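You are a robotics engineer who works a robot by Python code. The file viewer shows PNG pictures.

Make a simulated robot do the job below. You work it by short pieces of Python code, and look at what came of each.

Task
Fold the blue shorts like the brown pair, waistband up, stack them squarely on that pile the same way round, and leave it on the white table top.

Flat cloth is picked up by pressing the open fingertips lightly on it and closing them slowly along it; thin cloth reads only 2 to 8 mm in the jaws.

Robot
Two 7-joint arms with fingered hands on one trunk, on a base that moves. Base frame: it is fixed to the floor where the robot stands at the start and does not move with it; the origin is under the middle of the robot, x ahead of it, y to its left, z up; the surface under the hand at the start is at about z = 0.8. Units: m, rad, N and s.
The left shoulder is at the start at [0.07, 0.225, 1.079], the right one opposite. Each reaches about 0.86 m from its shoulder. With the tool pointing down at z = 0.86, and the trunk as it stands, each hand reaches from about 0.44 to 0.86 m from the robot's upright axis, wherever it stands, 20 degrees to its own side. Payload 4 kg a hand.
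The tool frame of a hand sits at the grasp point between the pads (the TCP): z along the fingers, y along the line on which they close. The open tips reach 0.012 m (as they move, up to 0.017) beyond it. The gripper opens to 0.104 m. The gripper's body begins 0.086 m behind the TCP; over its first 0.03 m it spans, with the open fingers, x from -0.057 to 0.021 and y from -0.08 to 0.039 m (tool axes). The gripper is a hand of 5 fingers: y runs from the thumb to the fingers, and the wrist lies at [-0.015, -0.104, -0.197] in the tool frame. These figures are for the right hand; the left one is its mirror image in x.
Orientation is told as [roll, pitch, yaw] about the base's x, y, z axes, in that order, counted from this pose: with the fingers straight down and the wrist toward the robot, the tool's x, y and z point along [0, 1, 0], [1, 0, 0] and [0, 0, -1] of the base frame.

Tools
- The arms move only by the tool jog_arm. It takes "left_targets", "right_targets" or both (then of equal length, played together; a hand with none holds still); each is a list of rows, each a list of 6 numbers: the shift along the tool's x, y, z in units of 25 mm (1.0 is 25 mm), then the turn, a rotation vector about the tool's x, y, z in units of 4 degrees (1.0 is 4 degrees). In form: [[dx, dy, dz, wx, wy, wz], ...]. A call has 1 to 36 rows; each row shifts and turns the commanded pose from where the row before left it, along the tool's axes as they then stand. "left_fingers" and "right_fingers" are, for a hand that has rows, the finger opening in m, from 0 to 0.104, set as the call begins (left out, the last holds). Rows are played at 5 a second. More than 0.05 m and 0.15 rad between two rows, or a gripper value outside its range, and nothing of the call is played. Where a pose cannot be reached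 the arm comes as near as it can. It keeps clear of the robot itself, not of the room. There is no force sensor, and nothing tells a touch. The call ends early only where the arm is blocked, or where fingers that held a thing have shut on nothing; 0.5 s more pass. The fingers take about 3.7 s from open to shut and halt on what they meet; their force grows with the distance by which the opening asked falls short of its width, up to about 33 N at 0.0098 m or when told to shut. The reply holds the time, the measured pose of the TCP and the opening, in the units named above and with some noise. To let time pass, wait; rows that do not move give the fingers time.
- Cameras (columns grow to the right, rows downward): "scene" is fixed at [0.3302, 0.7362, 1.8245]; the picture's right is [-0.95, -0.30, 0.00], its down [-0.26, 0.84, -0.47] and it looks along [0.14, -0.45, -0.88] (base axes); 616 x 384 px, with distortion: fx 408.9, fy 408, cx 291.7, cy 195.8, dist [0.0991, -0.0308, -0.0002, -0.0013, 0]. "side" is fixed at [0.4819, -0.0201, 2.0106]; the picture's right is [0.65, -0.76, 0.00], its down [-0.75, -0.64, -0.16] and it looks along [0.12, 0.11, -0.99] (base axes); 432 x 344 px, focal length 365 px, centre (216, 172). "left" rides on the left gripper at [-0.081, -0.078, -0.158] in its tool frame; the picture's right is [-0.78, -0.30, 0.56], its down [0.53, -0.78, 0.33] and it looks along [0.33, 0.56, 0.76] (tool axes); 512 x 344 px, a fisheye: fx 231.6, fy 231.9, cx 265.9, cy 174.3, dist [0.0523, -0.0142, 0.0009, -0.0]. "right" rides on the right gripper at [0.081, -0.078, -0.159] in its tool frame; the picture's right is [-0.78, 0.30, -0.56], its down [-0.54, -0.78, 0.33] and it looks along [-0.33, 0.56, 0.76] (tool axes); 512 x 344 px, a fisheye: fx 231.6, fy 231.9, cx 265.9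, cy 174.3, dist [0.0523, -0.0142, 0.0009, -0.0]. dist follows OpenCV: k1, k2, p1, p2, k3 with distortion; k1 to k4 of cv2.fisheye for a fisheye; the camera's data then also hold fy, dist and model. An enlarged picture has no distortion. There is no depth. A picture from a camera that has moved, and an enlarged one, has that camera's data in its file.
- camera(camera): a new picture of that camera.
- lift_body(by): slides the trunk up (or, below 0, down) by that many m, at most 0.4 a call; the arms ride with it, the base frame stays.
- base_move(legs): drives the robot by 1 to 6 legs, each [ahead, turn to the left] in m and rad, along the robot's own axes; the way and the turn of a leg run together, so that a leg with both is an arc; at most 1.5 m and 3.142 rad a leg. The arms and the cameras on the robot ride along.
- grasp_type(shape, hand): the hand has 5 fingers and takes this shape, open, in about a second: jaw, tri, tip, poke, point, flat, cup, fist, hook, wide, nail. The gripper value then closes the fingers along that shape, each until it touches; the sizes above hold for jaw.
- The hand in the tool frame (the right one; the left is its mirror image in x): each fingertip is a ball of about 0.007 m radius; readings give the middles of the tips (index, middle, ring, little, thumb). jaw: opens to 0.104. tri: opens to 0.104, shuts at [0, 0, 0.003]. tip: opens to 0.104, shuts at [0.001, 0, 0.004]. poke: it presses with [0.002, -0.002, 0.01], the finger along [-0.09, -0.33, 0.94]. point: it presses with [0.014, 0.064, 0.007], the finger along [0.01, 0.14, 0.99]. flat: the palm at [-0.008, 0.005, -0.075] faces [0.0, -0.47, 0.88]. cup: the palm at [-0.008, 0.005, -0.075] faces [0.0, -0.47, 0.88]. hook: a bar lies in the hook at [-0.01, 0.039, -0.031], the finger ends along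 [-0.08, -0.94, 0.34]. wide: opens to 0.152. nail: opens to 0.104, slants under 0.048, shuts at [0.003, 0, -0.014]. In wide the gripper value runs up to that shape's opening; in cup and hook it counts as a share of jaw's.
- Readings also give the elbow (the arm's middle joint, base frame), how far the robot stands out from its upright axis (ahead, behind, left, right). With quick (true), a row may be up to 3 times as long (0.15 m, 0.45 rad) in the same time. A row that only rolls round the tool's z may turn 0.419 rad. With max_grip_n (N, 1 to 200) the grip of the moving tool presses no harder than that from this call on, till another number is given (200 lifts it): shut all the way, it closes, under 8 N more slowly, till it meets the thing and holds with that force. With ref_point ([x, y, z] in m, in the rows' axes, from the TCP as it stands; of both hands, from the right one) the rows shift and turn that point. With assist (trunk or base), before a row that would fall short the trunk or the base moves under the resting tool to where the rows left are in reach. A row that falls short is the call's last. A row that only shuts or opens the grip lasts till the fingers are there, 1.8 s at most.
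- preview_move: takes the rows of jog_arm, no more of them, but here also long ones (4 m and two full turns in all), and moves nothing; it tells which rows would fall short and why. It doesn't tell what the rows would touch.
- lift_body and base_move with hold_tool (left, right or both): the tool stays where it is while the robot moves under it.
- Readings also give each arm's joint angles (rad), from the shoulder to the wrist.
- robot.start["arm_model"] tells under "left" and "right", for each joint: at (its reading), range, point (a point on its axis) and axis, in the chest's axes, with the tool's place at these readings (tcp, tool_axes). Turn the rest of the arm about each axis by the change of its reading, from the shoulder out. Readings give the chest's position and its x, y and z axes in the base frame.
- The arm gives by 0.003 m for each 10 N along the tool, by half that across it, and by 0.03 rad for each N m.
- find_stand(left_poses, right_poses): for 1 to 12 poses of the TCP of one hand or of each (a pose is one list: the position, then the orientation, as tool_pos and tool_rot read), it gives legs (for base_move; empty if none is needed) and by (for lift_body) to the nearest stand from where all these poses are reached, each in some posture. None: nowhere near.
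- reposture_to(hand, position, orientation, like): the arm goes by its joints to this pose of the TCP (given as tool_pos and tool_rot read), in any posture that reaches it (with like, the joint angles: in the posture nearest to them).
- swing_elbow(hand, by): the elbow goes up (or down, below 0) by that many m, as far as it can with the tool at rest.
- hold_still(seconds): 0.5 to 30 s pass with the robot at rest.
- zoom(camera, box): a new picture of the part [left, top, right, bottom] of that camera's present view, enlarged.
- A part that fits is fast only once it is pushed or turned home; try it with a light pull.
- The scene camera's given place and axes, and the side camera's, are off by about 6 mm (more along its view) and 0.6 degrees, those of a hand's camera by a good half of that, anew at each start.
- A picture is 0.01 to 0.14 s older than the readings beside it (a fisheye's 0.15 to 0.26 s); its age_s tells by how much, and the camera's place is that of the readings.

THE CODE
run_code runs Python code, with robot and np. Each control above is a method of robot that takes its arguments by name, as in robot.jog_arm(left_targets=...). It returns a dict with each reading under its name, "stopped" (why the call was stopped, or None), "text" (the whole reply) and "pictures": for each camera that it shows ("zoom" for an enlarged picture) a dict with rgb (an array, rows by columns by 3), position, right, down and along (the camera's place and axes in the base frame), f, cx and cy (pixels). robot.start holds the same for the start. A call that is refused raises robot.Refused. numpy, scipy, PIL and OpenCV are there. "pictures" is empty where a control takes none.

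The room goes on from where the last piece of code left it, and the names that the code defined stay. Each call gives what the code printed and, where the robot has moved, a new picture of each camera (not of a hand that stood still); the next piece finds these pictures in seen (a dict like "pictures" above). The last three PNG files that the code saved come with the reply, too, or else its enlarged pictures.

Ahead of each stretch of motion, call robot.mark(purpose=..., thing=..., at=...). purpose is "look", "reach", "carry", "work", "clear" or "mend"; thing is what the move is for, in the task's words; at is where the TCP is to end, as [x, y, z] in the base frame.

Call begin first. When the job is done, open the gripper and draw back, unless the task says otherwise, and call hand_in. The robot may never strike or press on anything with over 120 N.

Request:
begin()

```text
The code runs in /workdir/runs/start0.
time: 0.0
left_tool_pos: [0.3478, 0.4805, 1.0334]
left_tool_rot: [0.0, 0.0, 0.0]
left_opening: 0.1036
left_shape: jaw
left_fingertips: [[-0.0065, 0.0575, 0.0033], [0.0111, 0.0587, 0.0045], [0.0288, 0.06, -0.0001], [0.0429, 0.0575, -0.0196], [-0.0001, -0.0594, 0.002]]
left_joint angles: [1.07, 2.105, -0.759, 2.094, 1.888, -1.115, 0.141]
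left_elbow: [-0.06, 0.516, 1.166]
right_tool_pos: [0.6107, 0.0145, 1.1166]
right_tool_rot: [0.0, 0.0, -0.002]
right_opening: 0.1037
right_shape: jaw
right_fingertips: [[0.0056, 0.0581, 0.0027], [-0.0107, 0.0588, 0.0039], [-0.0273, 0.0591, 0.0001], [-0.0427, 0.0569, -0.0188], [0.0007, -0.0588, 0.0024]]
right_joint angles: [2.108, 0.173, -1.641, 1.243, -1.644, 1.454, -2.063]
right_elbow: [0.353, -0.262, 1.246]
trunk travel left (down, up): [-0.574, 0.366]
robot x, y, heading: [0.0016, 0.0011, 0.003]
stands out: [0.69, 0.27, 0.58, 0.33]
chest position: [0.0001, 0.0002, 1.0785]
chest axes: [[1.0, 0.0, -0.0001], [0.0, 1.0, -0.0002], [0.0001, 0.0002, 1.0]]
at 0 s; pictures: scene, right, left, side
```

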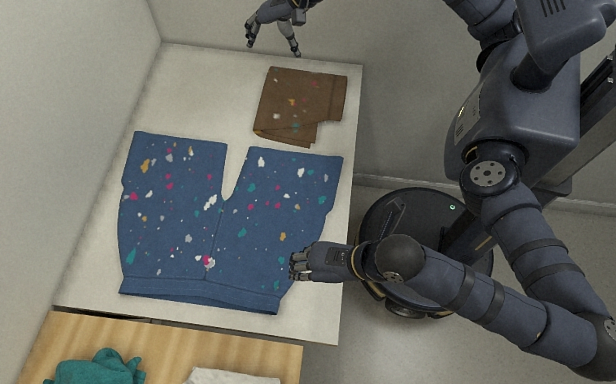

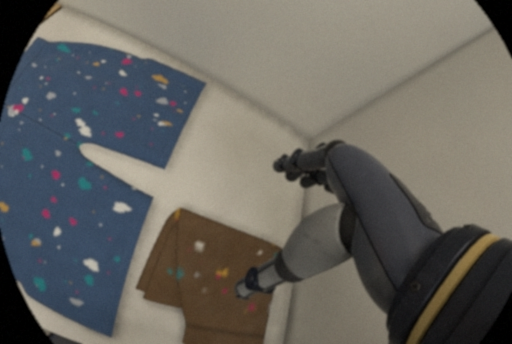

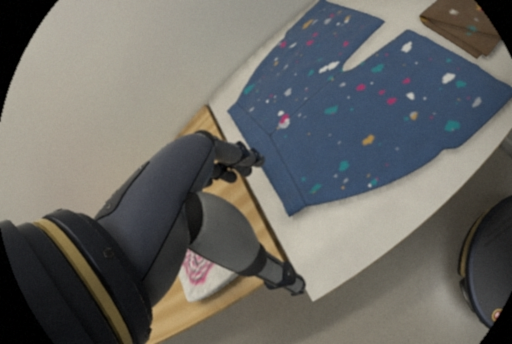

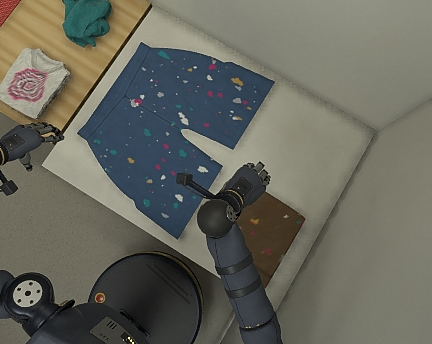

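```python
from PIL import Image
import cv2
print(robot.start.keys())
for k,v in robot.start['pictures'].items():
    print(k,{a:b for a,b in v.items() if a!='rgb'})
print(robot.start['arm_model'])
z=robot.zoom(camera='scene',box=[240,55,360,160])
Image.fromarray(z['pictures']['zoom']['rgb']).save('z1.png')
print({a:b for a,b in z['pictures']['zoom'].items() if a!='rgb'}, z['pictures']['zoom']['rgb'].shape)
z1=z['pictures']['zoom']
z=robot.zoom(camera='scene',box=[100,110,360,330])
z2=z['pictures']['zoom']
Image.fromarray(z['pictures']['zoom']['rgb']).save('z2.png')
z=robot.zoom(camera='right',box=[120,190,300,344])
z3=z['pictures']['zoom']
Image.fromarray(z['pictures']['zoom']['rgb']).save('z3.png')
```

```text
dict_keys(['stopped', 'text', 'time', 'left_tool_pos', 'left_tool_rot', 'left_opening', 'left_shape', 'left_fingertips', 'left_joint angles', 'left_elbow', 'right_tool_pos', 'right_tool_rot', 'right_opening', 'right_shape', 'right_fingertips', 'right_joint angles', 'right_elbow', 'trunk travel left (down, up)', 'robot x, y, heading', 'stands out', 'chest position', 'chest axes', 'pictures', 'arm_model'])
scene {'position': array([0.3302, 0.7362, 1.8245]), 'right': array([-0.9544, -0.2986,  0.    ]), 'down': array([-0.2633,  0.8416, -0.4717]), 'along': array([ 0.1408, -0.4502, -0.8818]), 'f': 408.9, 'cx': 291.7, 'cy': 195.8, 'fy': 408.0, 'dist': array([ 0.0991, -0.0308, -0.0002, -0.0013,  0.    ]), 'model': 'radial', 'age_s': 0.038}
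right {'position': array([0.5315, 0.0958, 1.2751]), 'right': array([ 0.2967, -0.7765,  0.5558]), 'down': array([-0.7767, -0.5349, -0.3327]), 'along': array([ 0.5557, -0.333 , -0.7618]), 'f': 231.6, 'cx': 265.9, 'cy': 174.3, 'fy': 231.9, 'dist': array([ 0.0523, -0.0142,  0.0009, -0.    ]), 'model': 'fisheye', 'age_s': 0.232}
left {'position': array([0.2692, 0.3979, 1.1918]), 'right': array([-0.2948, -0.7762, -0.5574]), 'down': array([-0.7779,  0.5338, -0.3317]), 'along': array([ 0.555 ,  0.3358, -0.7611]), 'f': 231.6, 'cx': 265.9, 'cy': 174.3, 'fy': 231.9, 'dist': array([ 0.0523, -0.0142,  0.0009, -0.    ]), 'model': 'fisheye', 'age_s': 0.189}
side {'position': array([ 0.4819, -0.0201,  2.0106]), 'right': array([ 0.6519, -0.7583,  0.    ]), 'down': array([-0.7483, -0.6434, -0.1615]), 'along': array([ 0.1224,  0.1053, -0.9869]), 'f': 365.4, 'cx': 216.0, 'cy': 172.0, 'age_s': 0.026}
{'left': {'at': [1.07076, 2.10452, -0.75869, 2.09387, 1.88862, -1.11527, 0.1419], 'range': [[-1.15192, 2.96706], [-0.40143, 2.56563], [-2.56563, 2.56563], [0.03491, 2.51327], [-2.86234, 2.86234], [-2.00713, 2.00713], [-3.00197, 3.00197]], 'point': [[0.0699, 0.1548, 0.0001], [0.0699, 0.2248, 0.0001], [0.0257, 0.31, 0.0243], [-0.0601, 0.5159, 0.0877], [0.0375, 0.5217, 0.1137], [0.243, 0.4949, 0.1525], [0.2761, 0.495, 0.1086]], 'axis': [[0.0, -1.0, -0.0002], [0.4794, -0.0002, 0.8776], [0.4464, -0.8609, -0.244], [0.2185, 0.3694, -0.9032], [-0.9747, 0.127, -0.1839], [-0.1127, -0.9899, -0.0861], [-0.6022, -0.0008, 0.7984]], 'slides': [False, False, False, False, False, False, False], 'tcp': [0.3475, 0.4801, -0.0447], 'tool_axes': [[-0.0002, 1.0, 0.0009], [1.0, 0.0002, 0.0004], [0.0004, 0.0009, -1.0]]}, 'right': {'at': [2.10853, 0.17331, -1.63991, 1.24198, -1.64375, 1.45351, -2.06368], 'range': [[-1.15192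, 2.96706], [-0.40143, 2.56563], [-2.56563, 2.56563], [0.03491, 2.51327], [-2.86234, 2.86234], [-2.00713, 2.00713], [-3.00197, 3.00197]], 'point': [[0.0699, -0.1552, 0.0], [0.0699, -0.2252, 0.0], [0.1536, -0.2423, 0.05], [0.3527, -0.2625, 0.1671], [0.4118, -0.1854, 0.1954], [0.5059, -0.0011, 0.2355], [0.539, -0.0011, 0.1916]], 'axis': [[0.0, -1.0, -0.0002], [0.5123, 0.0002, -0.8588], [0.8459, -0.1725, 0.5046], [-0.5009, 0.0679, 0.8628], [0.4465, 0.8743, 0.1904], [-0.7029, 0.4744, -0.5299], [0.6021, 0.0003, -0.7984]], 'slides': [False, False, False, False, False, False, False], 'tcp': [0.6104, 0.014, 0.0383], 'tool_axes': [[0.0009, 1.0, 0.001], [1.0, -0.0009, 0.0004], [0.0004, 0.001, -1.0]]}}
{'position': array([0.3302, 0.7362, 1.8245]), 'right': array([-0.9544, -0.2986,  0.    ]), 'down': array([-0.2633,  0.8416, -0.4717]), 'along': array([ 0.1408, -0.4502, -0.8818]), 'f': 1517.1, 'cx': 277.0, 'cy': 517.6, 'age_s': 0.038} (385, 616, 3)
at 0 s; pictures: z1.png, z2.png, z3.png
```

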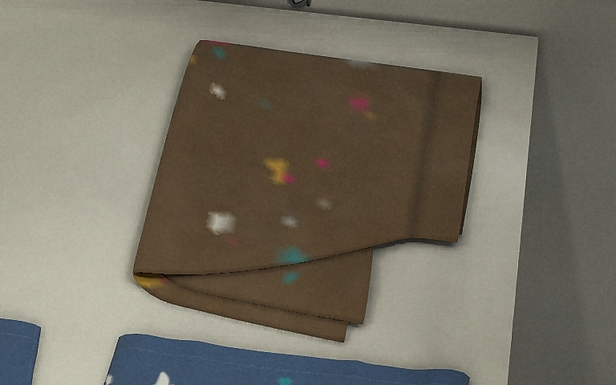

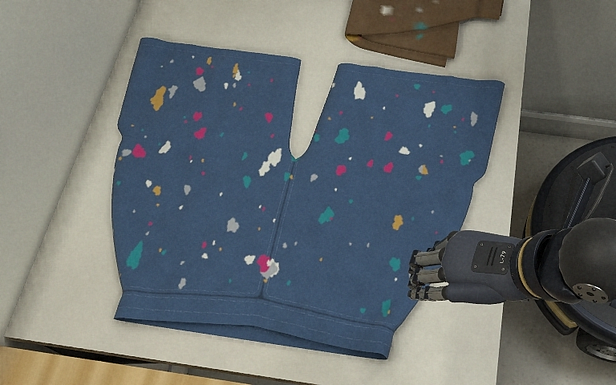

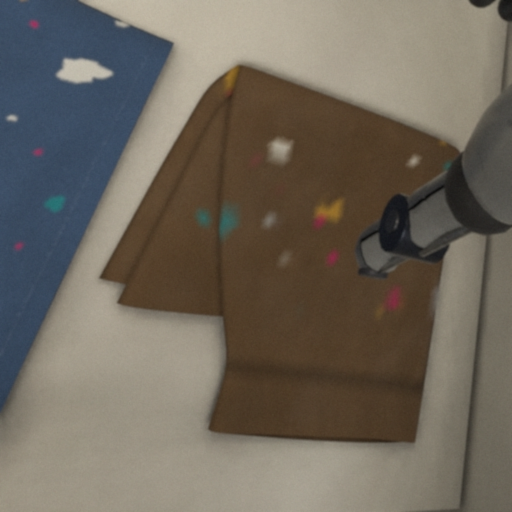

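```python
def proj(c,P):
    P=np.asarray(P,float); d=P-np.array(c['position'])
    x=d@np.array(c['right']); y=d@np.array(c['down']); z=d@np.array(c['along'])
    a=x/z; b=y/z
    fy=c.get('fy',c['f'])
    m=c.get('model')
    if m=='radial':
        k1,k2,p1,p2,k3=c['dist']; r2=a*a+b*b; s=1+k1*r2+k2*r2**2+k3*r2**3
        a,b=a*s+2*p1*a*b+p2*(r2+2*a*a), b*s+p1*(r2+2*b*b)+2*p2*a*b
    elif m=='fisheye':
        r=np.sqrt(x*x+y*y)+1e-12; th=np.arctan2(r,z); k=c['dist']
        td=th*(1+k[0]*th**2+k[1]*th**4+k[2]*th**6+k[3]*th**8)
        a=x/r*td; b=y/r*td
    return np.stack([c['f']*a+c['cx'],fy*b+c['cy']],-1)
def ray(c,u,v):
    fy=c.get('fy',c['f']); m=c.get('model')
    K=np.array([[c['f'],0,c['cx']],[0,fy,c['cy']],[0,0,1.]])
    p=np.array([[[u,v]]],float)
    if m=='radial': a,b=cv2.undistortPoints(p,K,np.array(c['dist'],float))[0,0]
    elif m=='fisheye': a,b=cv2.fisheye.undistortPoints(p,K,np.array(c['dist'],float))[0,0]
    else: a,b=(u-c['cx'])/c['f'],(v-c['cy'])/fy
    d=a*np.array(c['right'])+b*np.array(c['down'])+np.array(c['along'])
    return np.array(c['position']),d/np.linalg.norm(d)
def hit(c,u,v,z=0.8):
    o,d=ray(c,u,v); return o+d*(z-o[2])/d[2]
def tri(obs):
    A=np.zeros((3,3));b=np.zeros(3);R=[]
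    for c,u,v in obs:
        o,d=ray(c,u,v);M=np.eye(3)-np.outer(d,d);A+=M;b+=M@o;R.append((o,M))
    p=np.linalg.solve(A,b); return p,[float(np.linalg.norm(M@(p-o))) for o,M in R]
def ortho(c,z=0.8,xr=(0.3,1.1),yr=(-0.35,0.7),s=1000,grid=True):
    # image: up = +x, left = +y
    H=int((xr[1]-xr[0])*s);W=int((yr[1]-yr[0])*s)
    X=xr[1]-np.arange(H)/s;Y=yr[1]-np.arange(W)/s
    P=np.stack(np.broadcast_arrays(X[:,None],Y[None,:],z),-1)
    uv=proj(c,P).astype(np.float32)
    im=cv2.remap(c['rgb'],uv[...,0],uv[...,1],cv2.INTER_CUBIC)
    if grid:
        ov=im.copy()
        for x in np.arange(np.ceil(xr[0]*20)/20,xr[1],0.05):
            r=int(round((xr[1]-x)*s));cv2.line(ov,(0,r),(W,r),(255,255,0),1);cv2.putText(im,'%.2f'%x,(2,r-2),0,0.4,(255,0,0),1);cv2.putText(ov,'%.2f'%x,(2,r-2),0,0.4,(255,0,0),1)
        for y in np.arange(np.ceil(yr[0]*20)/20,yr[1],0.05):
            q=int(round((yr[1]-y)*s));cv2.line(ov,(q,0),(q,H),(255,255,0),1);cv2.putText(im,'%.2f'%y,(q+2,12),0,0.4,(255,0,0),1);cv2.putText(ov,'%.2f'%y,(q+2,12),0,0.4,(255,0,0),1)
        im=cv2.addWeighted(im,0.75,ov,0.25,0)
    return im
def save(im,n): Image.fromarray(im).save(n)
S=robot.start['pictures']
save(ortho(S['scene']),'o1.png');save(ortho(S['side']),'o2.png')
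zs=robot.zoom(camera='side',box=[30,0,390,310])['pictures']['zoom'];save(zs['rgb'],'o3.png')
for nm,a,b in [('leg far out',(135,131),(275,82)),('leg near out',(343,156),(178,239)),('waist far',(119,293),(140,42)),('waist near',(277,315),(77,133)),('crotch',(225,201),(181,130)),('tbl corner',(339,346),(41,165)),('tbl far',(162,42),(377,131))]:
    print(nm,tri([(S['scene'],*a),(S['side'],*b)]))
```

```text
leg far out (array([0.99779516, 0.15686963, 0.82665034]), [0.0008707112574840132, 0.0008707112574838381])
leg near out (array([0.38596355, 0.05695977, 0.82761151]), [0.00019783946796122278, 0.00019783946796132])
waist far (array([0.80413161, 0.60509194, 0.83014939]), [0.0008712086578664237, 0.0008712086578664945])
waist near (array([0.426346  , 0.54447035, 0.82689747]), [0.00026281601142761734, 0.0002628160114275797])
crotch (array([0.66271198, 0.29124557, 0.81423539]), [0.0004796447118923803, 0.0004796447118923821])
tbl corner (array([0.26860858, 0.56481162, 0.81380035]), [0.00017737634766895377, 0.00017737634766905962])
tbl far (array([ 1.0888678 , -0.21285322,  0.81871243]), [0.00028448143425873526, 0.00028448143425872664])
at 0 s; pictures: o1.png, o2.png, o3.png
```

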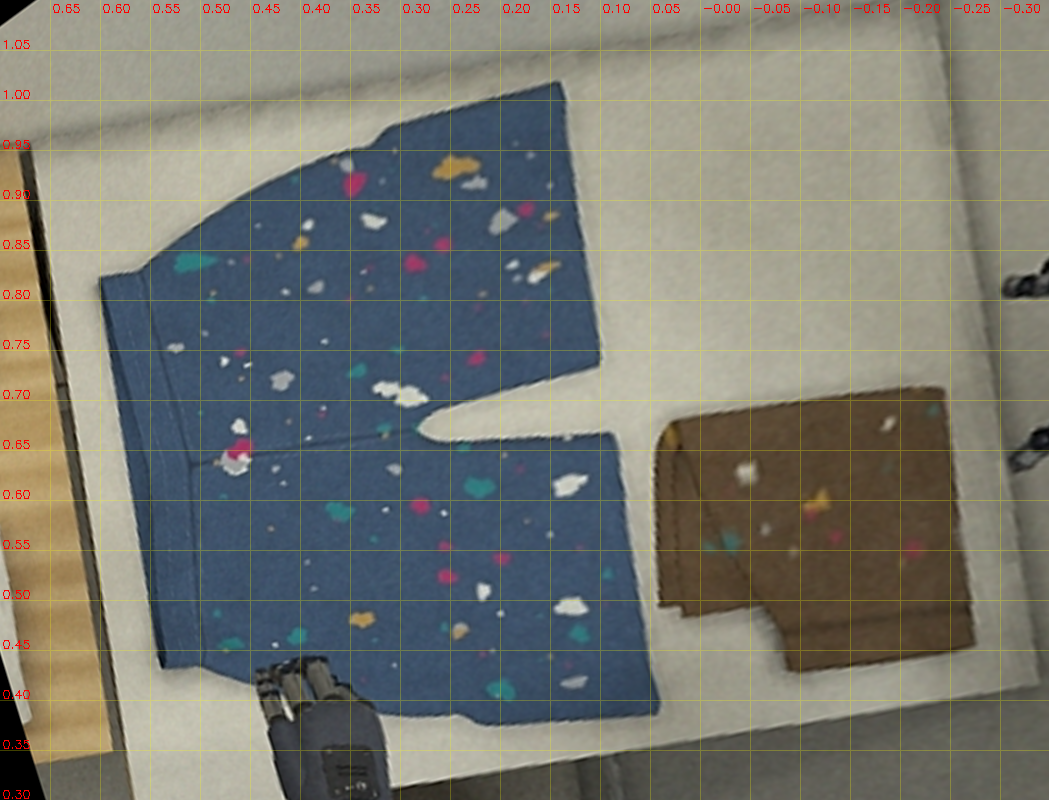

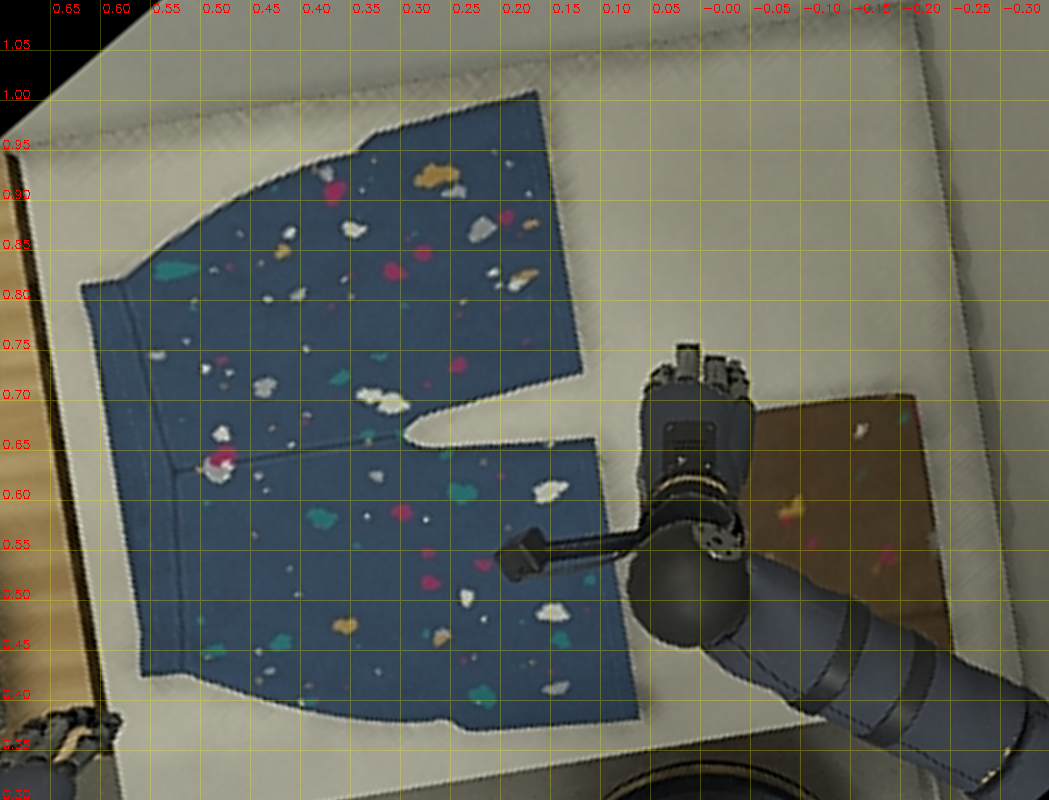

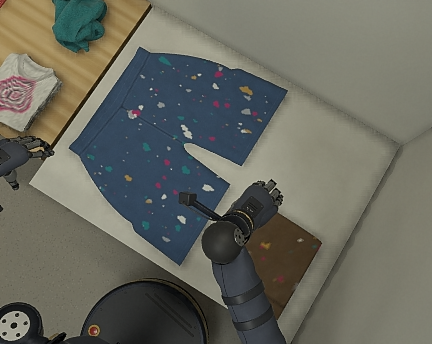

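```python
def Z(cam,box,name=None):
    c=robot.zoom(camera=cam,box=[float(b) for b in box])['pictures']['zoom']
    if name: save(c['rgb'],name)
    return c
za=Z('scene',[235,275,315,330],'z1.png')
zb=Z('scene',[245,105,335,160],'z2.png')
zc=Z('left',[220,130,340,240],'z3.png')
```

```text
at 0 s; pictures: z1.png, z2.png, z3.png
```

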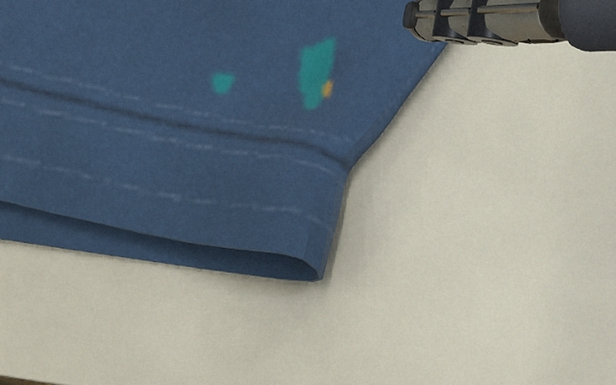

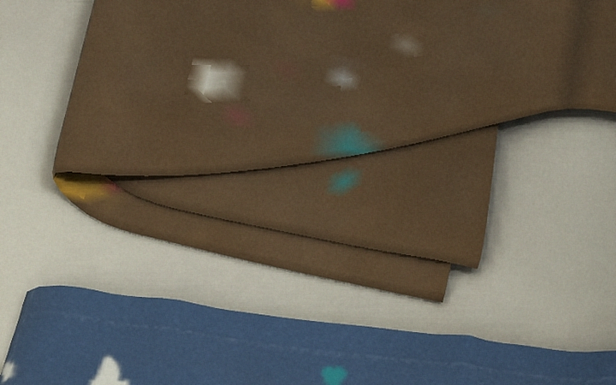

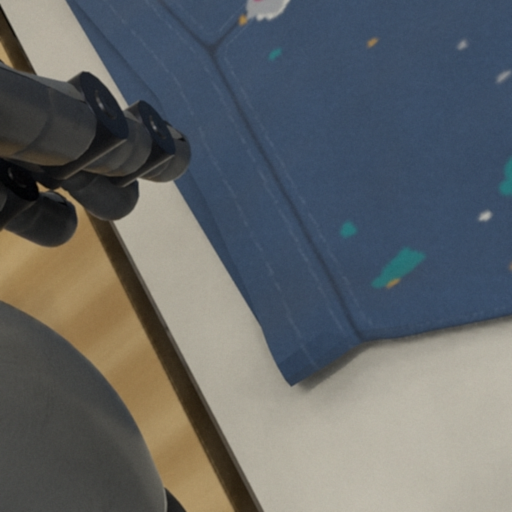

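```python
def orthoP(z,xr,yr,s):
    H=int(round((xr[1]-xr[0])*s));W=int(round((yr[1]-yr[0])*s))
    X=xr[1]-np.arange(H)/s;Y=yr[1]-np.arange(W)/s
    return np.stack(np.broadcast_arrays(X[:,None],Y[None,:],z),-1)
def tiles(cam,base,z,xr,yr,step=0.25):
    out=[]
    h,w=base['rgb'].shape[:2]
    for x in np.arange(xr[0],xr[1]-1e-6,step):
        for y in np.arange(yr[0],yr[1]-1e-6,step):
            P=np.array([[x+a*step,y+b*step,z] for a in (0,.5,1) for b in (0,.5,1)])
            uv=proj(base,P); lo=uv.min(0)-4; hi=uv.max(0)+4
            lo=np.maximum(lo,0);hi=np.minimum(hi,[w,h])
            if (hi-lo).min()<12: continue
            try: out.append(((x,y,step),Z(cam,[lo[0],lo[1],hi[0],hi[1]])))
            except robot.Refused as e: pass
    return out
def mosaic(T,z,xr,yr,s=1000,fix=None):
    P=orthoP(z,xr,yr,s); im=np.zeros(P.shape,np.uint8); best=np.full(P.shape[:2],1e9)
    for (x,y,st),c in T:
        if fix: c=fix(c)
        uv=proj(c,P).astype(np.float32); h,w=c['rgb'].shape[:2]
        ok=(uv[...,0]>=0)&(uv[...,0]<w-1)&(uv[...,1]>=0)&(uv[...,1]<h-1)&(((P-c['position'])@c['along'])>0)
        d=np.maximum(abs(P[...,0]-x-st/2),abs(P[...,1]-y-st/2))
        m=ok&(d<best); best[m]=d[m]
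        im[m]=cv2.remap(c['rgb'],uv[...,0],uv[...,1],cv2.INTER_LINEAR)[m]
    return im
XR=(0.3,1.05);YR=(-0.35,0.65)
T0={k:tiles(k,S[k],0.825,XR,YR) for k in S}
M0={k:mosaic(T0[k],0.825,XR,YR) for k in S}
save(np.vstack([np.hstack([M0['scene'],M0['side']]),np.hstack([M0['left'],M0['right']])]),'o1.png')
```

```text
at 0 s; pictures: o1.png
```

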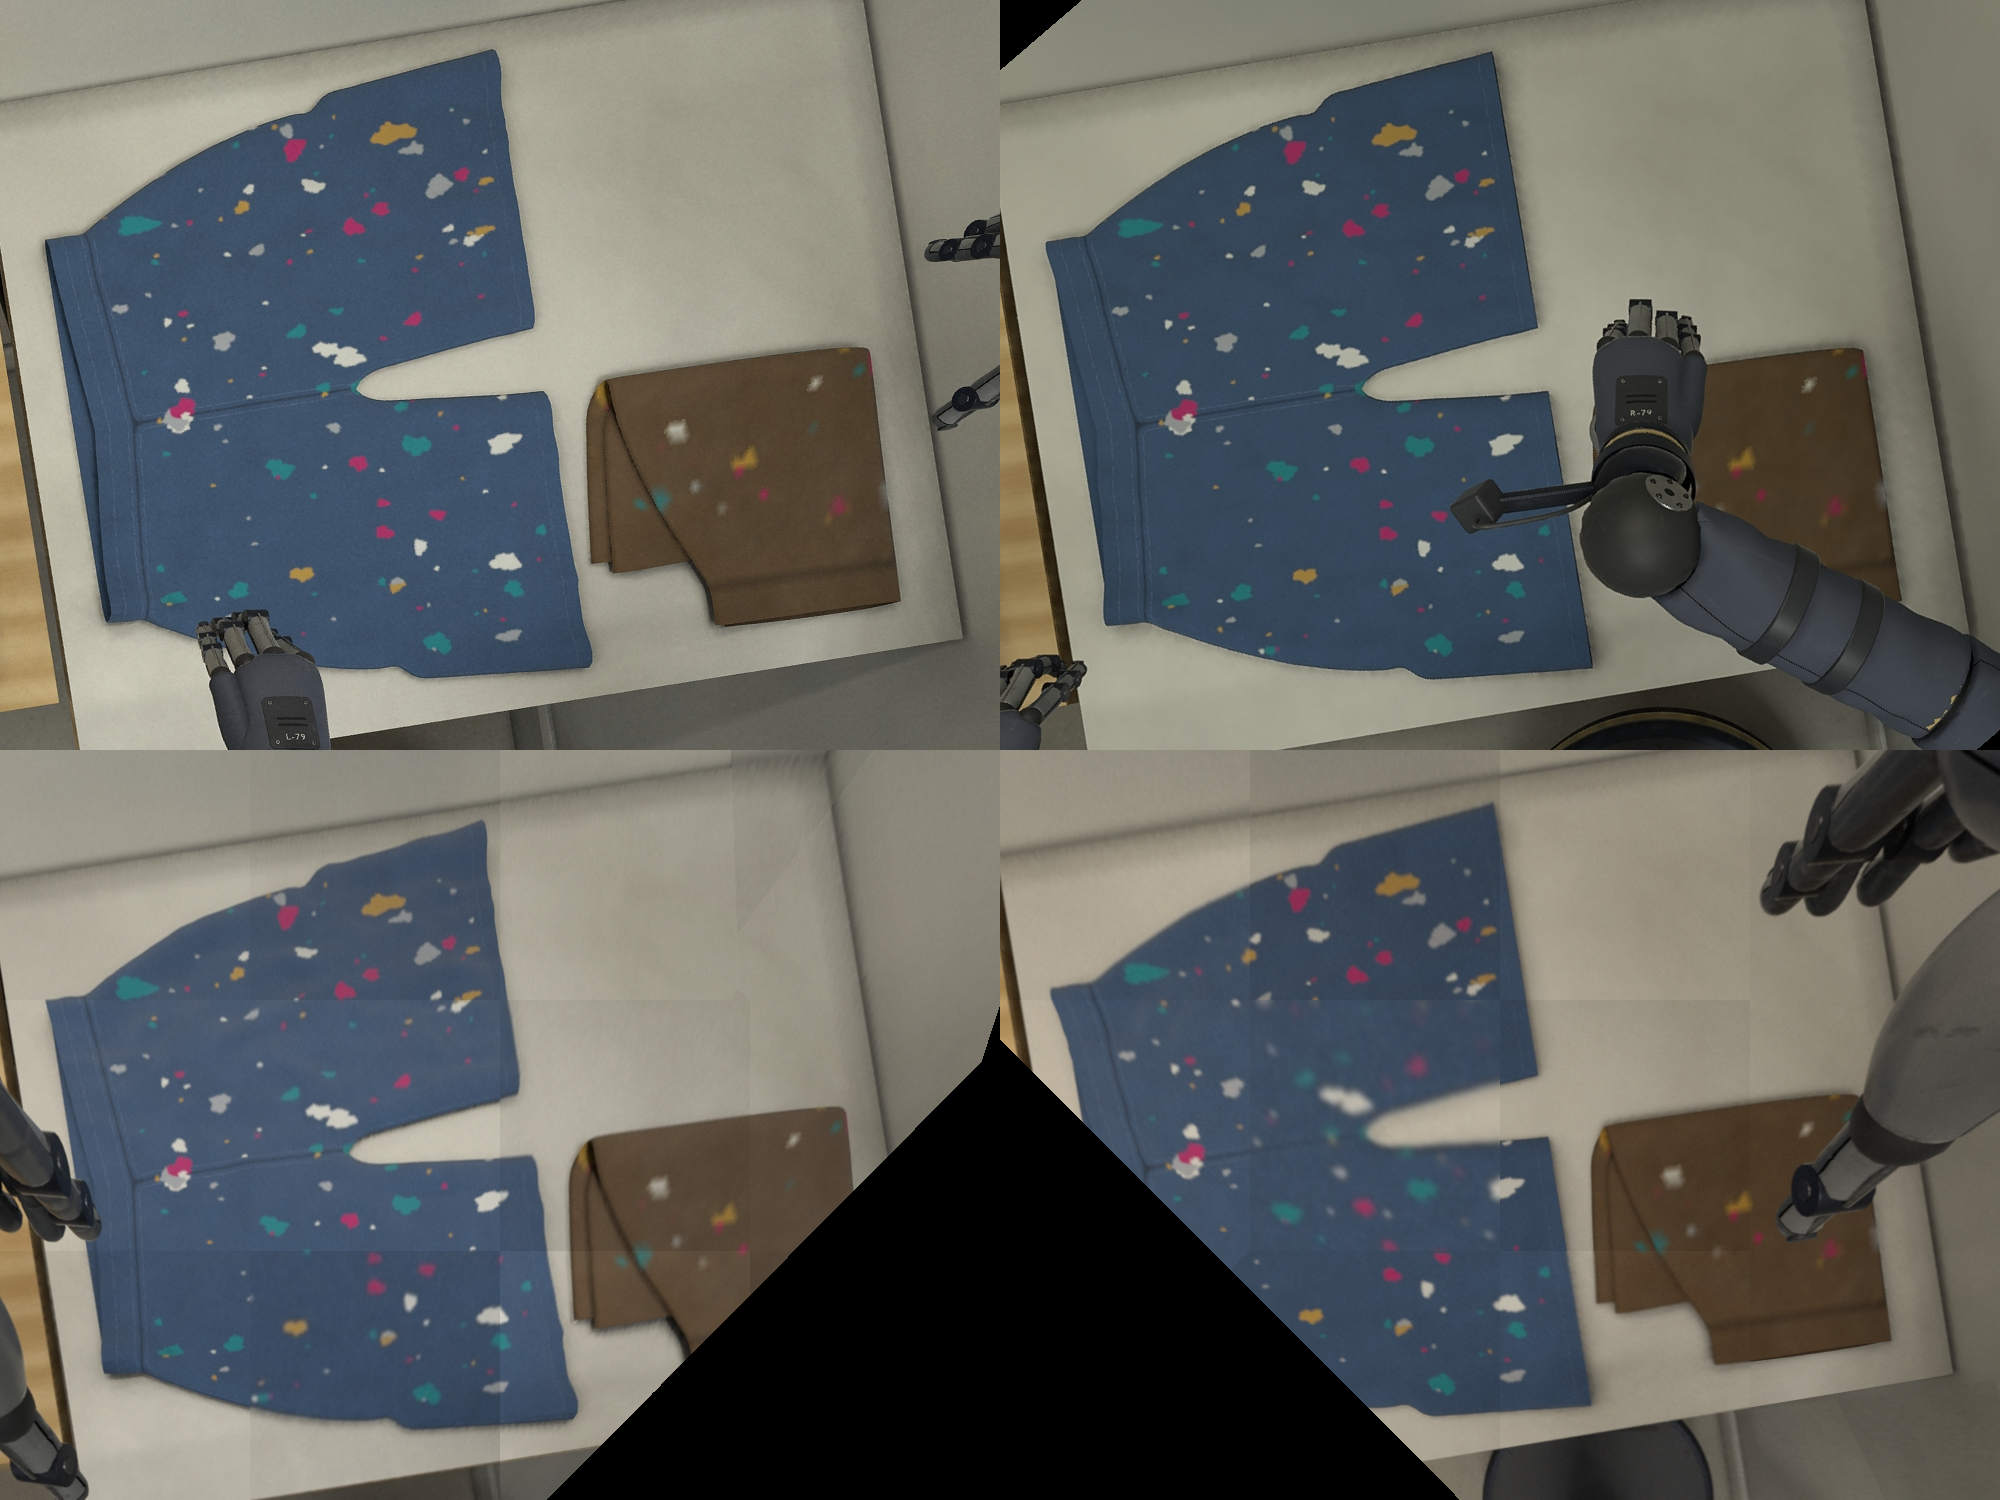

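```python
from scipy.optimize import least_squares
from scipy.spatial.transform import Rotation as Rot
def labf(im):
    l=cv2.cvtColor(im,cv2.COLOR_RGB2LAB).astype(np.float32)
    return cv2.GaussianBlur(l,(0,0),1.2)
def match(Ms,ref,mask,maxn=200,hw=14,sr=26,thr=0.88):
    L={k:labf(v) for k,v in Ms.items()}
    g=L[ref]; e=sum(cv2.cornerMinEigenVal(np.ascontiguousarray(g[...,i]),13) for i in range(3))
    e=e*mask; pts=[]
    e2=e.copy()
    for i in range(maxn):
        r,q=np.unravel_index(e2.argmax(),e2.shape)
        if e2[r,q]<e.max()*0.004: break
        cv2.circle(e2,(int(q),int(r)),16,0,-1); pts.append((r,q))
    out=[]
    for r,q in pts:
        if min(r,q)<hw+sr or r>g.shape[0]-hw-sr-1 or q>g.shape[1]-hw-sr-1: continue
        t=g[r-hw:r+hw+1,q-hw:q+hw+1]; o={ref:(float(r),float(q))}
        for k in Ms:
            if k==ref: continue
            w=L[k][r-hw-sr:r+hw+sr+1,q-hw-sr:q+hw+sr+1]
            cc=cv2.matchTemplate(w,t,cv2.TM_CCOEFF_NORMED); a,b=np.unravel_index(cc.argmax(),cc.shape)
            if cc[a,b]>thr and 0<a<2*sr and 0<b<2*sr:
                da=0.5*(cc[a-1,b]-cc[a+1,b])/(cc[a-1,b]-2*cc[a,b]+cc[a+1,b]);db=0.5*(cc[a,b-1]-cc[a,b+1])/(cc[a,b-1]-2*cc[a,b]+cc[a,b+1])
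                o[k]=(r+a-sr+da,q+b-sr+db)
        if len(o)>1: out.append(o)
    return out
def bluemask(im):
    im=im.astype(int); m=((im[...,2]-im[...,0])>22).astype(np.uint8)
    m=cv2.morphologyEx(m,cv2.MORPH_OPEN,np.ones((5,5),np.uint8))
    n,lab,st,_=cv2.connectedComponentsWithStats(m); k=1+st[1:,4].argmax(); m=(lab==k).astype(np.uint8)
    cs,_=cv2.findContours(m,cv2.RETR_EXTERNAL,cv2.CHAIN_APPROX_NONE); m=np.zeros_like(m); cv2.drawContours(m,cs,-1,1,-1)
    return m
bm=bluemask(M0['scene'])
mk=cv2.erode(bm,np.ones((31,31),np.uint8)).astype(np.float32)
mt=match(M0,'scene',mk)
print(len(mt),{k:sum(k in o for o in mt) for k in S})
def o2w(rq,z,xr=XR,yr=YR,s=1000): return np.array([xr[1]-rq[0]/s,yr[1]-rq[1]/s,z])
cams=['scene','side','left','right']
obs=[]
mt=[o for o in mt if len(o)>=3]
for i,o in enumerate(mt):
    for k,rq in o.items():
        d=o2w(rq,0.825)-S[k]['position']; B=np.array([S[k]['right'],S[k]['down'],S[k]['along']])
        d=B@d; obs.append((i,cams.index(k),d/np.linalg.norm(d)))
def adj(c,p):
    c=dict(c); R=Rot.from_rotvec(p[3:]).as_matrix()
    c['position']=np.array(c['position'])+p[:3]
    for a in('right','down','along'): c[a]=R@np.array(c[a])
    return c
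oi=np.array([o[0] for o in obs]);oc=np.array([o[1] for o in obs]);od=np.array([o[2] for o in obs])
sig=np.array([[.004,.004,.007]+[.006]*3]*2+[[.002]*3+[.0035]*3]*2)
def res(x):
    cp=x[:24].reshape(4,6);P=x[24:].reshape(-1,3); r=np.zeros((len(obs),3))
    for j,k in enumerate(cams):
        c=adj(S[k],cp[j]);B=np.array([c['right'],c['down'],c['along']]);m=oc==j
        d=(P[oi[m]]-c['position'])@B.T;n=np.linalg.norm(d,axis=1,keepdims=True)
        r[m]=(d/n-od[m])*n/0.0005
    return np.r_[r.ravel(),(cp/sig).ravel()]
x0=np.r_[np.zeros(24),np.array([o2w(o['scene'],0.825) for o in mt]).ravel()]
sol=least_squares(res,x0,loss='soft_l1',x_scale=0.003)
CP=sol.x[:24].reshape(4,6);P0=sol.x[24:].reshape(-1,3)
np.set_printoptions(precision=4,suppress=True,linewidth=160)
print(CP); print(np.percentile(abs(res(sol.x)),[50,90,99]))
print(np.percentile(P0[:,2],[5,25,50,75,95]))
A=np.c_[P0[:,:2]-[.65,.3],np.ones(len(P0))];print(np.linalg.lstsq(A,P0[:,2],rcond=None)[0])
J=sol.jac;C=np.linalg.inv(J.T@J);print('sd z',np.sqrt(np.diag(C))[26::3].mean())
```

```text
173 {'scene': 173, 'right': 136, 'left': 160, 'side': 170}
[[ 0.0073 -0.0004  0.0002  0.0064  0.0035  0.0013]
 [-0.     -0.0002 -0.0063  0.0022 -0.0055 -0.0028]
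 [-0.0005 -0.0032  0.      0.0001 -0.0045  0.0029]
 [-0.0004  0.0047  0.0003 -0.003   0.0017 -0.0024]]
[0.1131 0.4848 1.701 ]
[0.8102 0.8111 0.812  0.8128 0.8139]
[ 0.0006 -0.0006  0.812 ]
sd z 0.0031189696151694138
at 0 s; pictures: none, as the robot has not moved
```

```python
FIX={k:(lambda c,p=CP[j]:adj(c,p)) for j,k in enumerate(cams)}
SC={k:FIX[k](S[k]) for k in cams}
XR=(0.25,1.10);YR=(-0.35,0.70)
M1={k:mosaic(T0[k],0.812,XR,YR,fix=FIX[k]) for k in S}
def grid(im,xr,yr,s=1000):
    im=im.copy();ov=im.copy();H,W=im.shape[:2]
    for x in np.arange(np.ceil(xr[0]*20)/20,xr[1],0.05):
        r=int(round((xr[1]-x)*s));cv2.line(ov,(0,r),(W,r),(255,255,0),1)
        for I in(im,ov):cv2.putText(I,'%.2f'%x,(2,r-2),0,0.4,(255,0,0),1)
    for y in np.arange(np.ceil(yr[0]*20)/20,yr[1],0.05):
        q=int(round((yr[1]-y)*s));cv2.line(ov,(q,0),(q,H),(255,255,0),1)
        for I in(im,ov):cv2.putText(I,'%.2f'%y,(q+2,12),0,0.4,(255,0,0),1)
    return cv2.addWeighted(im,0.8,ov,0.2,0)
save(grid(M1['scene'],XR,YR),'o1.png');save(grid(M1['side'],XR,YR),'o2.png')
# brown heights
def brownmask(im):
    im=im.astype(int); m=((im[...,0]-im[...,2])>22)&(im[...,0]<130)
    m=cv2.morphologyEx(m.astype(np.uint8),cv2.MORPH_OPEN,np.ones((7,7),np.uint8))
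    n,lab,st,_=cv2.connectedComponentsWithStats(m); k=1+st[1:,4].argmax(); m=(lab==k).astype(np.uint8)
    cs,_=cv2.findContours(m,cv2.RETR_EXTERNAL,cv2.CHAIN_APPROX_NONE); m=np.zeros_like(m); cv2.drawContours(m,cs,-1,1,-1)
    return m
M2={k:mosaic(T0[k],0.82,XR,YR,fix=FIX[k]) for k in S}
brm=brownmask(M2['scene'])
def tri_w(ws):
    A=np.zeros((3,3));b=np.zeros(3);R=[]
    for o,p in ws:
        d=p-o;d/=np.linalg.norm(d);M=np.eye(3)-np.outer(d,d);A+=M;b+=M@o;R.append((o,M))
    p=np.linalg.solve(A,b); return p,max(float(np.linalg.norm(M@(p-o))) for o,M in R)
for o in match(M2,'scene',cv2.erode(brm,np.ones((21,21),np.uint8)).astype(np.float32),maxn=25):
    p,e=tri_w([(SC[k]['position'],o2w(rq,0.82,XR,YR)) for k,rq in o.items()]);print(list(o),p,round(e,4))
a=Z('scene',[320,330,360,360]);b=Z('side',[25,150,60,180]);c=Z('left',[290,280,335,315])
im=np.zeros((520,616+432+512,3),np.uint8);x=0
for q in(a,b,c):
    h,w=q['rgb'].shape[:2];im[:h,x:x+w]=q['rgb'];print(x,w,h);x+=w
save(im,'o3.png');tc=(a,b,c)
```

```text
['scene', 'right', 'left'] [ 0.6297 -0.0249  0.8171] 0.0002
['scene', 'right', 'left', 'side'] [ 0.673  -0.1581  0.8191] 0.0006
['scene', 'right', 'left'] [ 0.6237 -0.0098  0.8171] 0.0003
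['scene', 'right', 'left', 'side'] [ 0.5908 -0.0805  0.8164] 0.0003
['scene', 'right', 'left'] [ 0.5697 -0.0403  0.8165] 0.0003
['scene', 'right', 'left', 'side'] [ 0.6049 -0.0966  0.8162] 0.0004
['scene', 'right', 'left', 'side'] [ 0.5618 -0.1086  0.8164] 0.0004
['scene', 'right', 'left'] [ 0.6136 -0.0271  0.8168] 0.0003
['scene', 'left'] [0.6474 0.0421 0.8089] 0.0002
['scene', 'right', 'left'] [ 0.5491 -0.0119  0.8121] 0.0006
['scene', 'right', 'left', 'side'] [ 0.5888 -0.0976  0.8164] 0.0003
['scene', 'right', 'left'] [0.5512 0.0074 0.8108] 0.0011
['scene', 'right', 'side'] [ 0.5465 -0.1829  0.8176] 0.0004
['scene', 'right', 'left', 'side'] [ 0.661  -0.1471  0.8189] 0.0007
['scene', 'right', 'left'] [ 0.5651 -0.0051  0.8127] 0.0005
['scene', 'right', 'left', 'side'] [ 0.5747 -0.0836  0.8162] 0.0004
['scene', 'right', 'side'] [ 0.5354 -0.1704  0.8181] 0.0004
['scene', 'side'] [ 0.5627 -0.1842  0.8176] 0.0001
['scene', 'right', 'left'] [0.6299 0.0376 0.8114] 0.0024
['scene', 'right', 'left'] [ 0.6077 -0.0121  0.8167] 0.0003
['scene', 'right', 'left'] [ 0.56   -0.0221  0.8138] 0.0006
['scene', 'left', 'side'] [ 0.626  -0.1555  0.8164] 0.0005
['scene', 'right', 'left'] [0.5891 0.0183 0.8125] 0.0028
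['scene', 'right', 'left'] [ 0.5269 -0.0191  0.813 ] 0.0016
0 616 385
616 432 344
1048 512 512
at 0 s; pictures: o1.png, o2.png, o3.png
```

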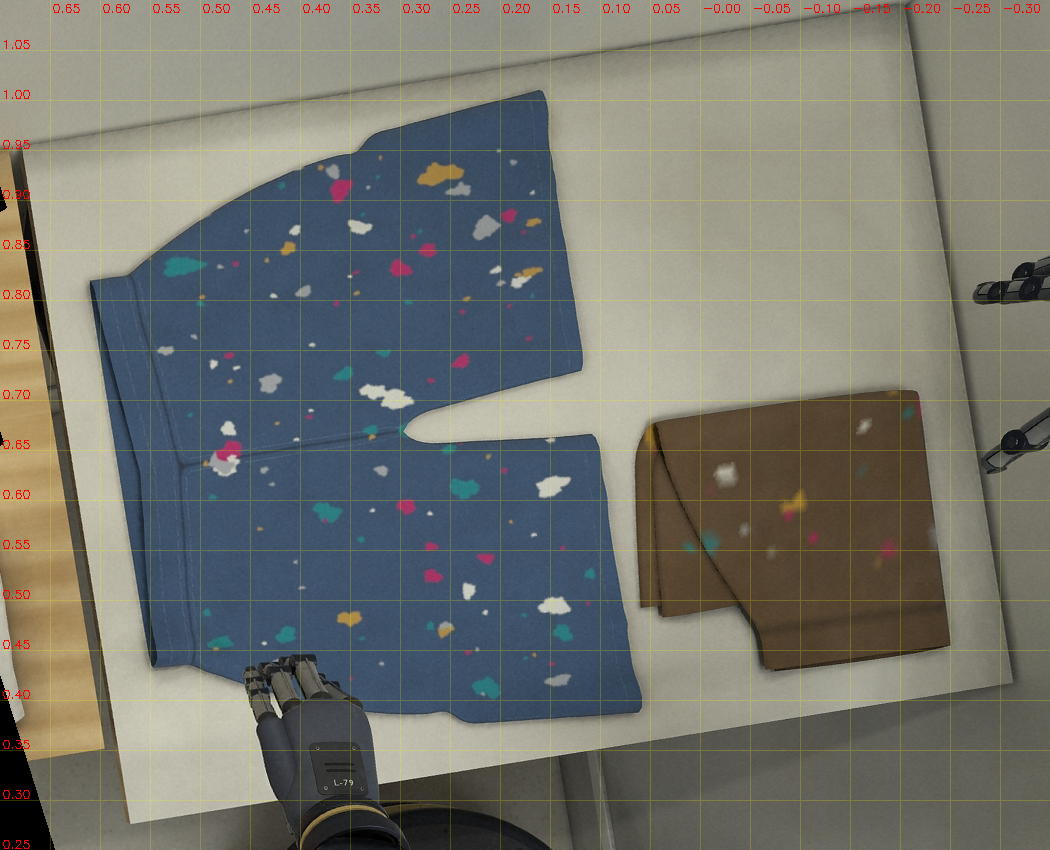

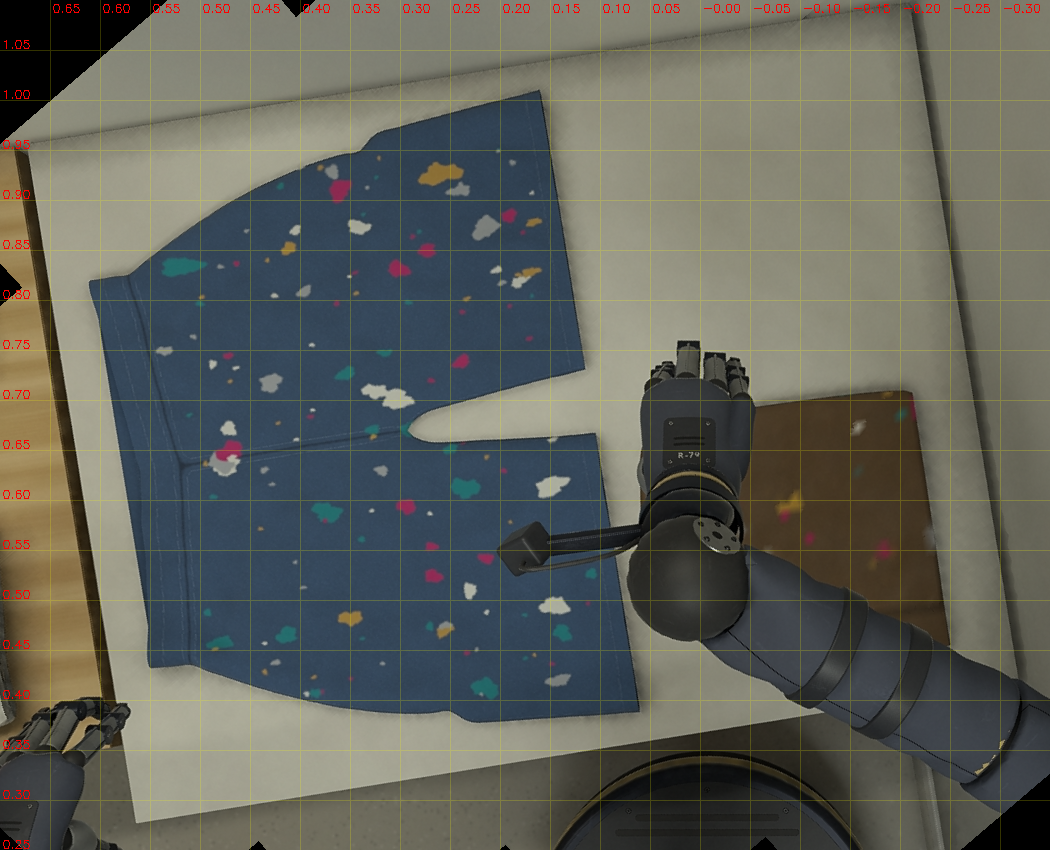

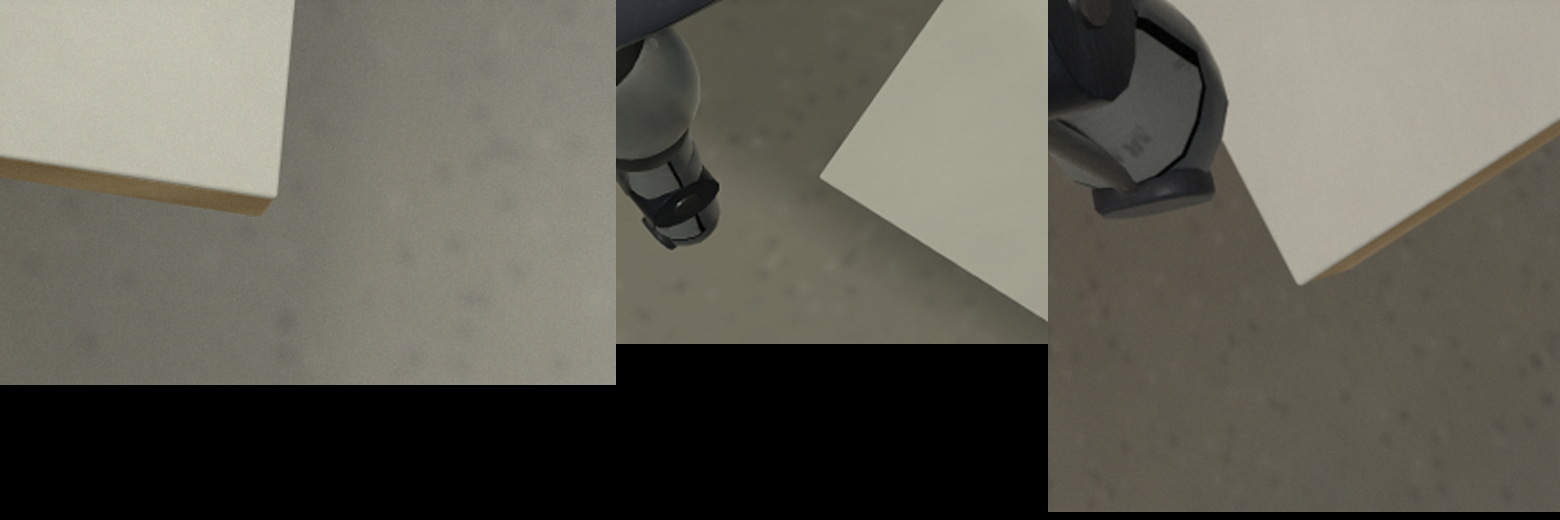

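```python
print(tri([(FIX['scene'](tc[0]),277,197),(FIX['side'](tc[1]),820-616,177),(FIX['left'](tc[2]),1299-1048,285)]))
a=Z('scene',[300,60,616,384],'z1.png');b=Z('side',[0,170,432,344],'z2.png')
th=np.radians(9.2)
for pitch in (0,-0.3,-0.5):
    r=robot.find_stand(left_poses=[[0.80,0.57,0.812,0,pitch,th],[0.46,0.53,0.83,0,0,th]],right_poses=[[0.98,0.2,0.812,0,pitch,th],[0.42,0.1,0.83,0,0,th]])
    print(pitch,r['text'])
```

```text
(array([0.2755, 0.5685, 0.802 ]), [8.102787448839513e-05, 0.00021492201171894774, 0.00021228344359830985])
0 legs: [[0.0, 0.785], [0.4243, 0.0], [0.0, -0.524]]
by: 0.2
-0.3 legs: [[0.0, 0.785], [0.4243, 0.0], [0.0, -0.524]]
by: 0.2
-0.5 legs: [[0.0, 0.785], [0.4243, 0.0], [0.0, -0.524]]
by: 0.2
at 0 s; pictures: scene, side, z1.png, z2.png
```

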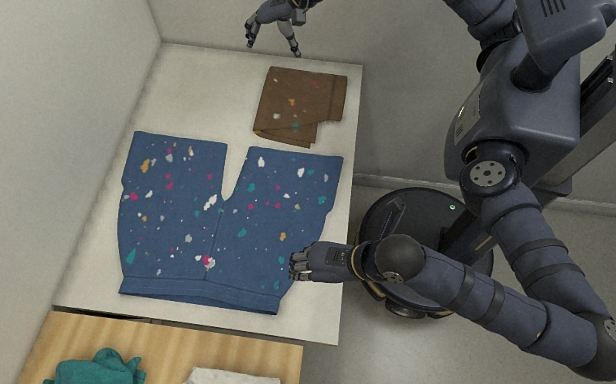

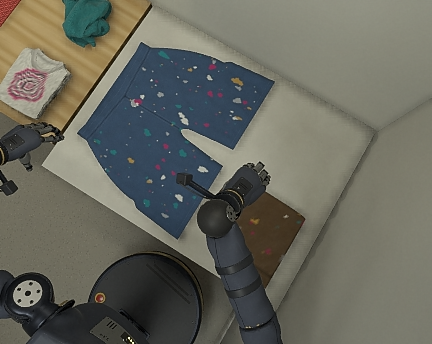

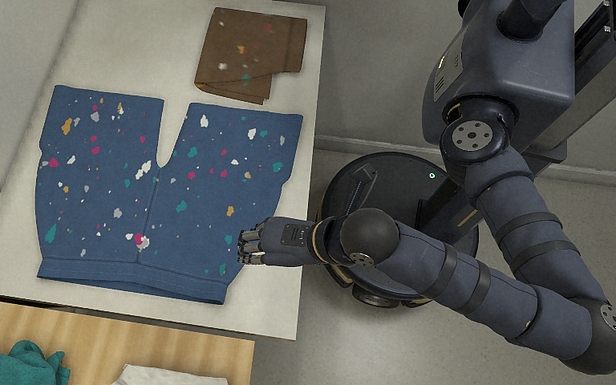

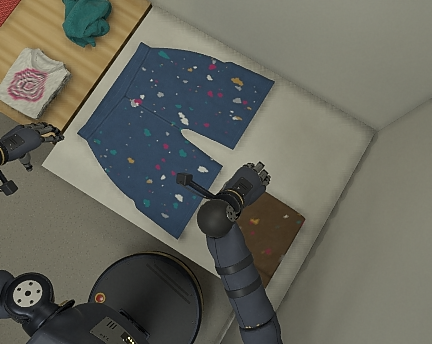

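```python
import time
TH=np.radians(9.15);ZT=0.802
RT=Rot.from_euler('z',TH).as_matrix()
def W(u,v,z): return RT@np.array([u,v,z])
def U(p): return RT.T@np.asarray(p,float)
R0=np.array([[0,1,0],[1,0,0],[0,0,-1.]]).T
def Rrpy(r): return Rot.from_euler('xyz',r).as_matrix()@R0
def rpy(R): return Rot.from_matrix(R@R0.T).as_euler('xyz')
AM=robot.start['arm_model']
def rodr(a,t):
    K=np.array([[0,-a[2],a[1]],[a[2],0,-a[0]],[-a[1],a[0],0]]);return np.eye(3)+np.sin(t)*K+(1-np.cos(t))*K@K
ARM={h:dict(at=np.array(m['at']),rng=np.array(m['range']),pt=np.array(m['point']),ax=np.array(m['axis'])/np.linalg.norm(m['axis'],axis=1,keepdims=True),tcp=np.array(m['tcp']),R=np.array(m['tool_axes']).T) for h,m in AM.items()}
def fk(h,q):
    m=ARM[h];R=np.eye(3);t=np.zeros(3);pts=[];axs=[]
    for i in range(7):
        pts.append(R@m['pt'][i]+t);axs.append(R@m['ax'][i])
        Ri=rodr(m['ax'][i],q[i]-m['at'][i]);t=t+R@(m['pt'][i]-Ri@m['pt'][i]);R=R@Ri
    return R@m['tcp']+t,R@m['R'],np.array(pts),np.array(axs)
def ik(h,p,R,q0,n=60,null=0.05):
    m=ARM[h];q=np.array(q0,float);lo=m['rng'][:,0]+.03;hi=m['rng'][:,1]-.03;mid=(lo+hi)/2
    for it in range(n):
        t,Rt,pts,axs=fk(h,q)
        e=np.r_[p-t,0.3*Rot.from_matrix(R@Rt.T).as_rotvec()]
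        J=np.vstack([np.cross(axs,t-pts).T,0.3*axs.T])
        Ji=J.T@np.linalg.inv(J@J.T+1e-4*np.eye(6))
        x=(q-mid)/(hi-lo)*2
        dq=Ji@e+(np.eye(7)-Ji@J)@(-null*4*x**3)*(it<n-10)
        s=abs(dq).max()
        if s>0.3:dq*=0.3/s
        q=np.clip(q+dq,lo,hi)
    t,Rt,pts,axs=fk(h,q)
    return q,np.linalg.norm(np.r_[p-t,0.3*Rot.from_matrix(R@Rt.T).as_rotvec()]),pts
# wall position from its floor line, and the table's far edge
print('right wall foot',U(hit(SC['scene'],400,180,0)),U(hit(SC['scene'],600,206,0)),U(hit(SC['scene'],400,188,0)),U(hit(SC['scene'],600,214,0)))
z1=Z('scene',[345,160,425,210],'z1.png');z2=Z('side',[345,100,405,160],'z2.png');z3=Z('scene',[35,280,95,330],'z3.png')
```

```text
right wall foot [ 0.0509 -0.4478  0.    ] [-0.8828 -0.4362  0.    ] [ 0.0497 -0.4007  0.    ] [-0.8747 -0.3922  0.    ]
at 0 s; pictures: z1.png, z2.png, z3.png
```

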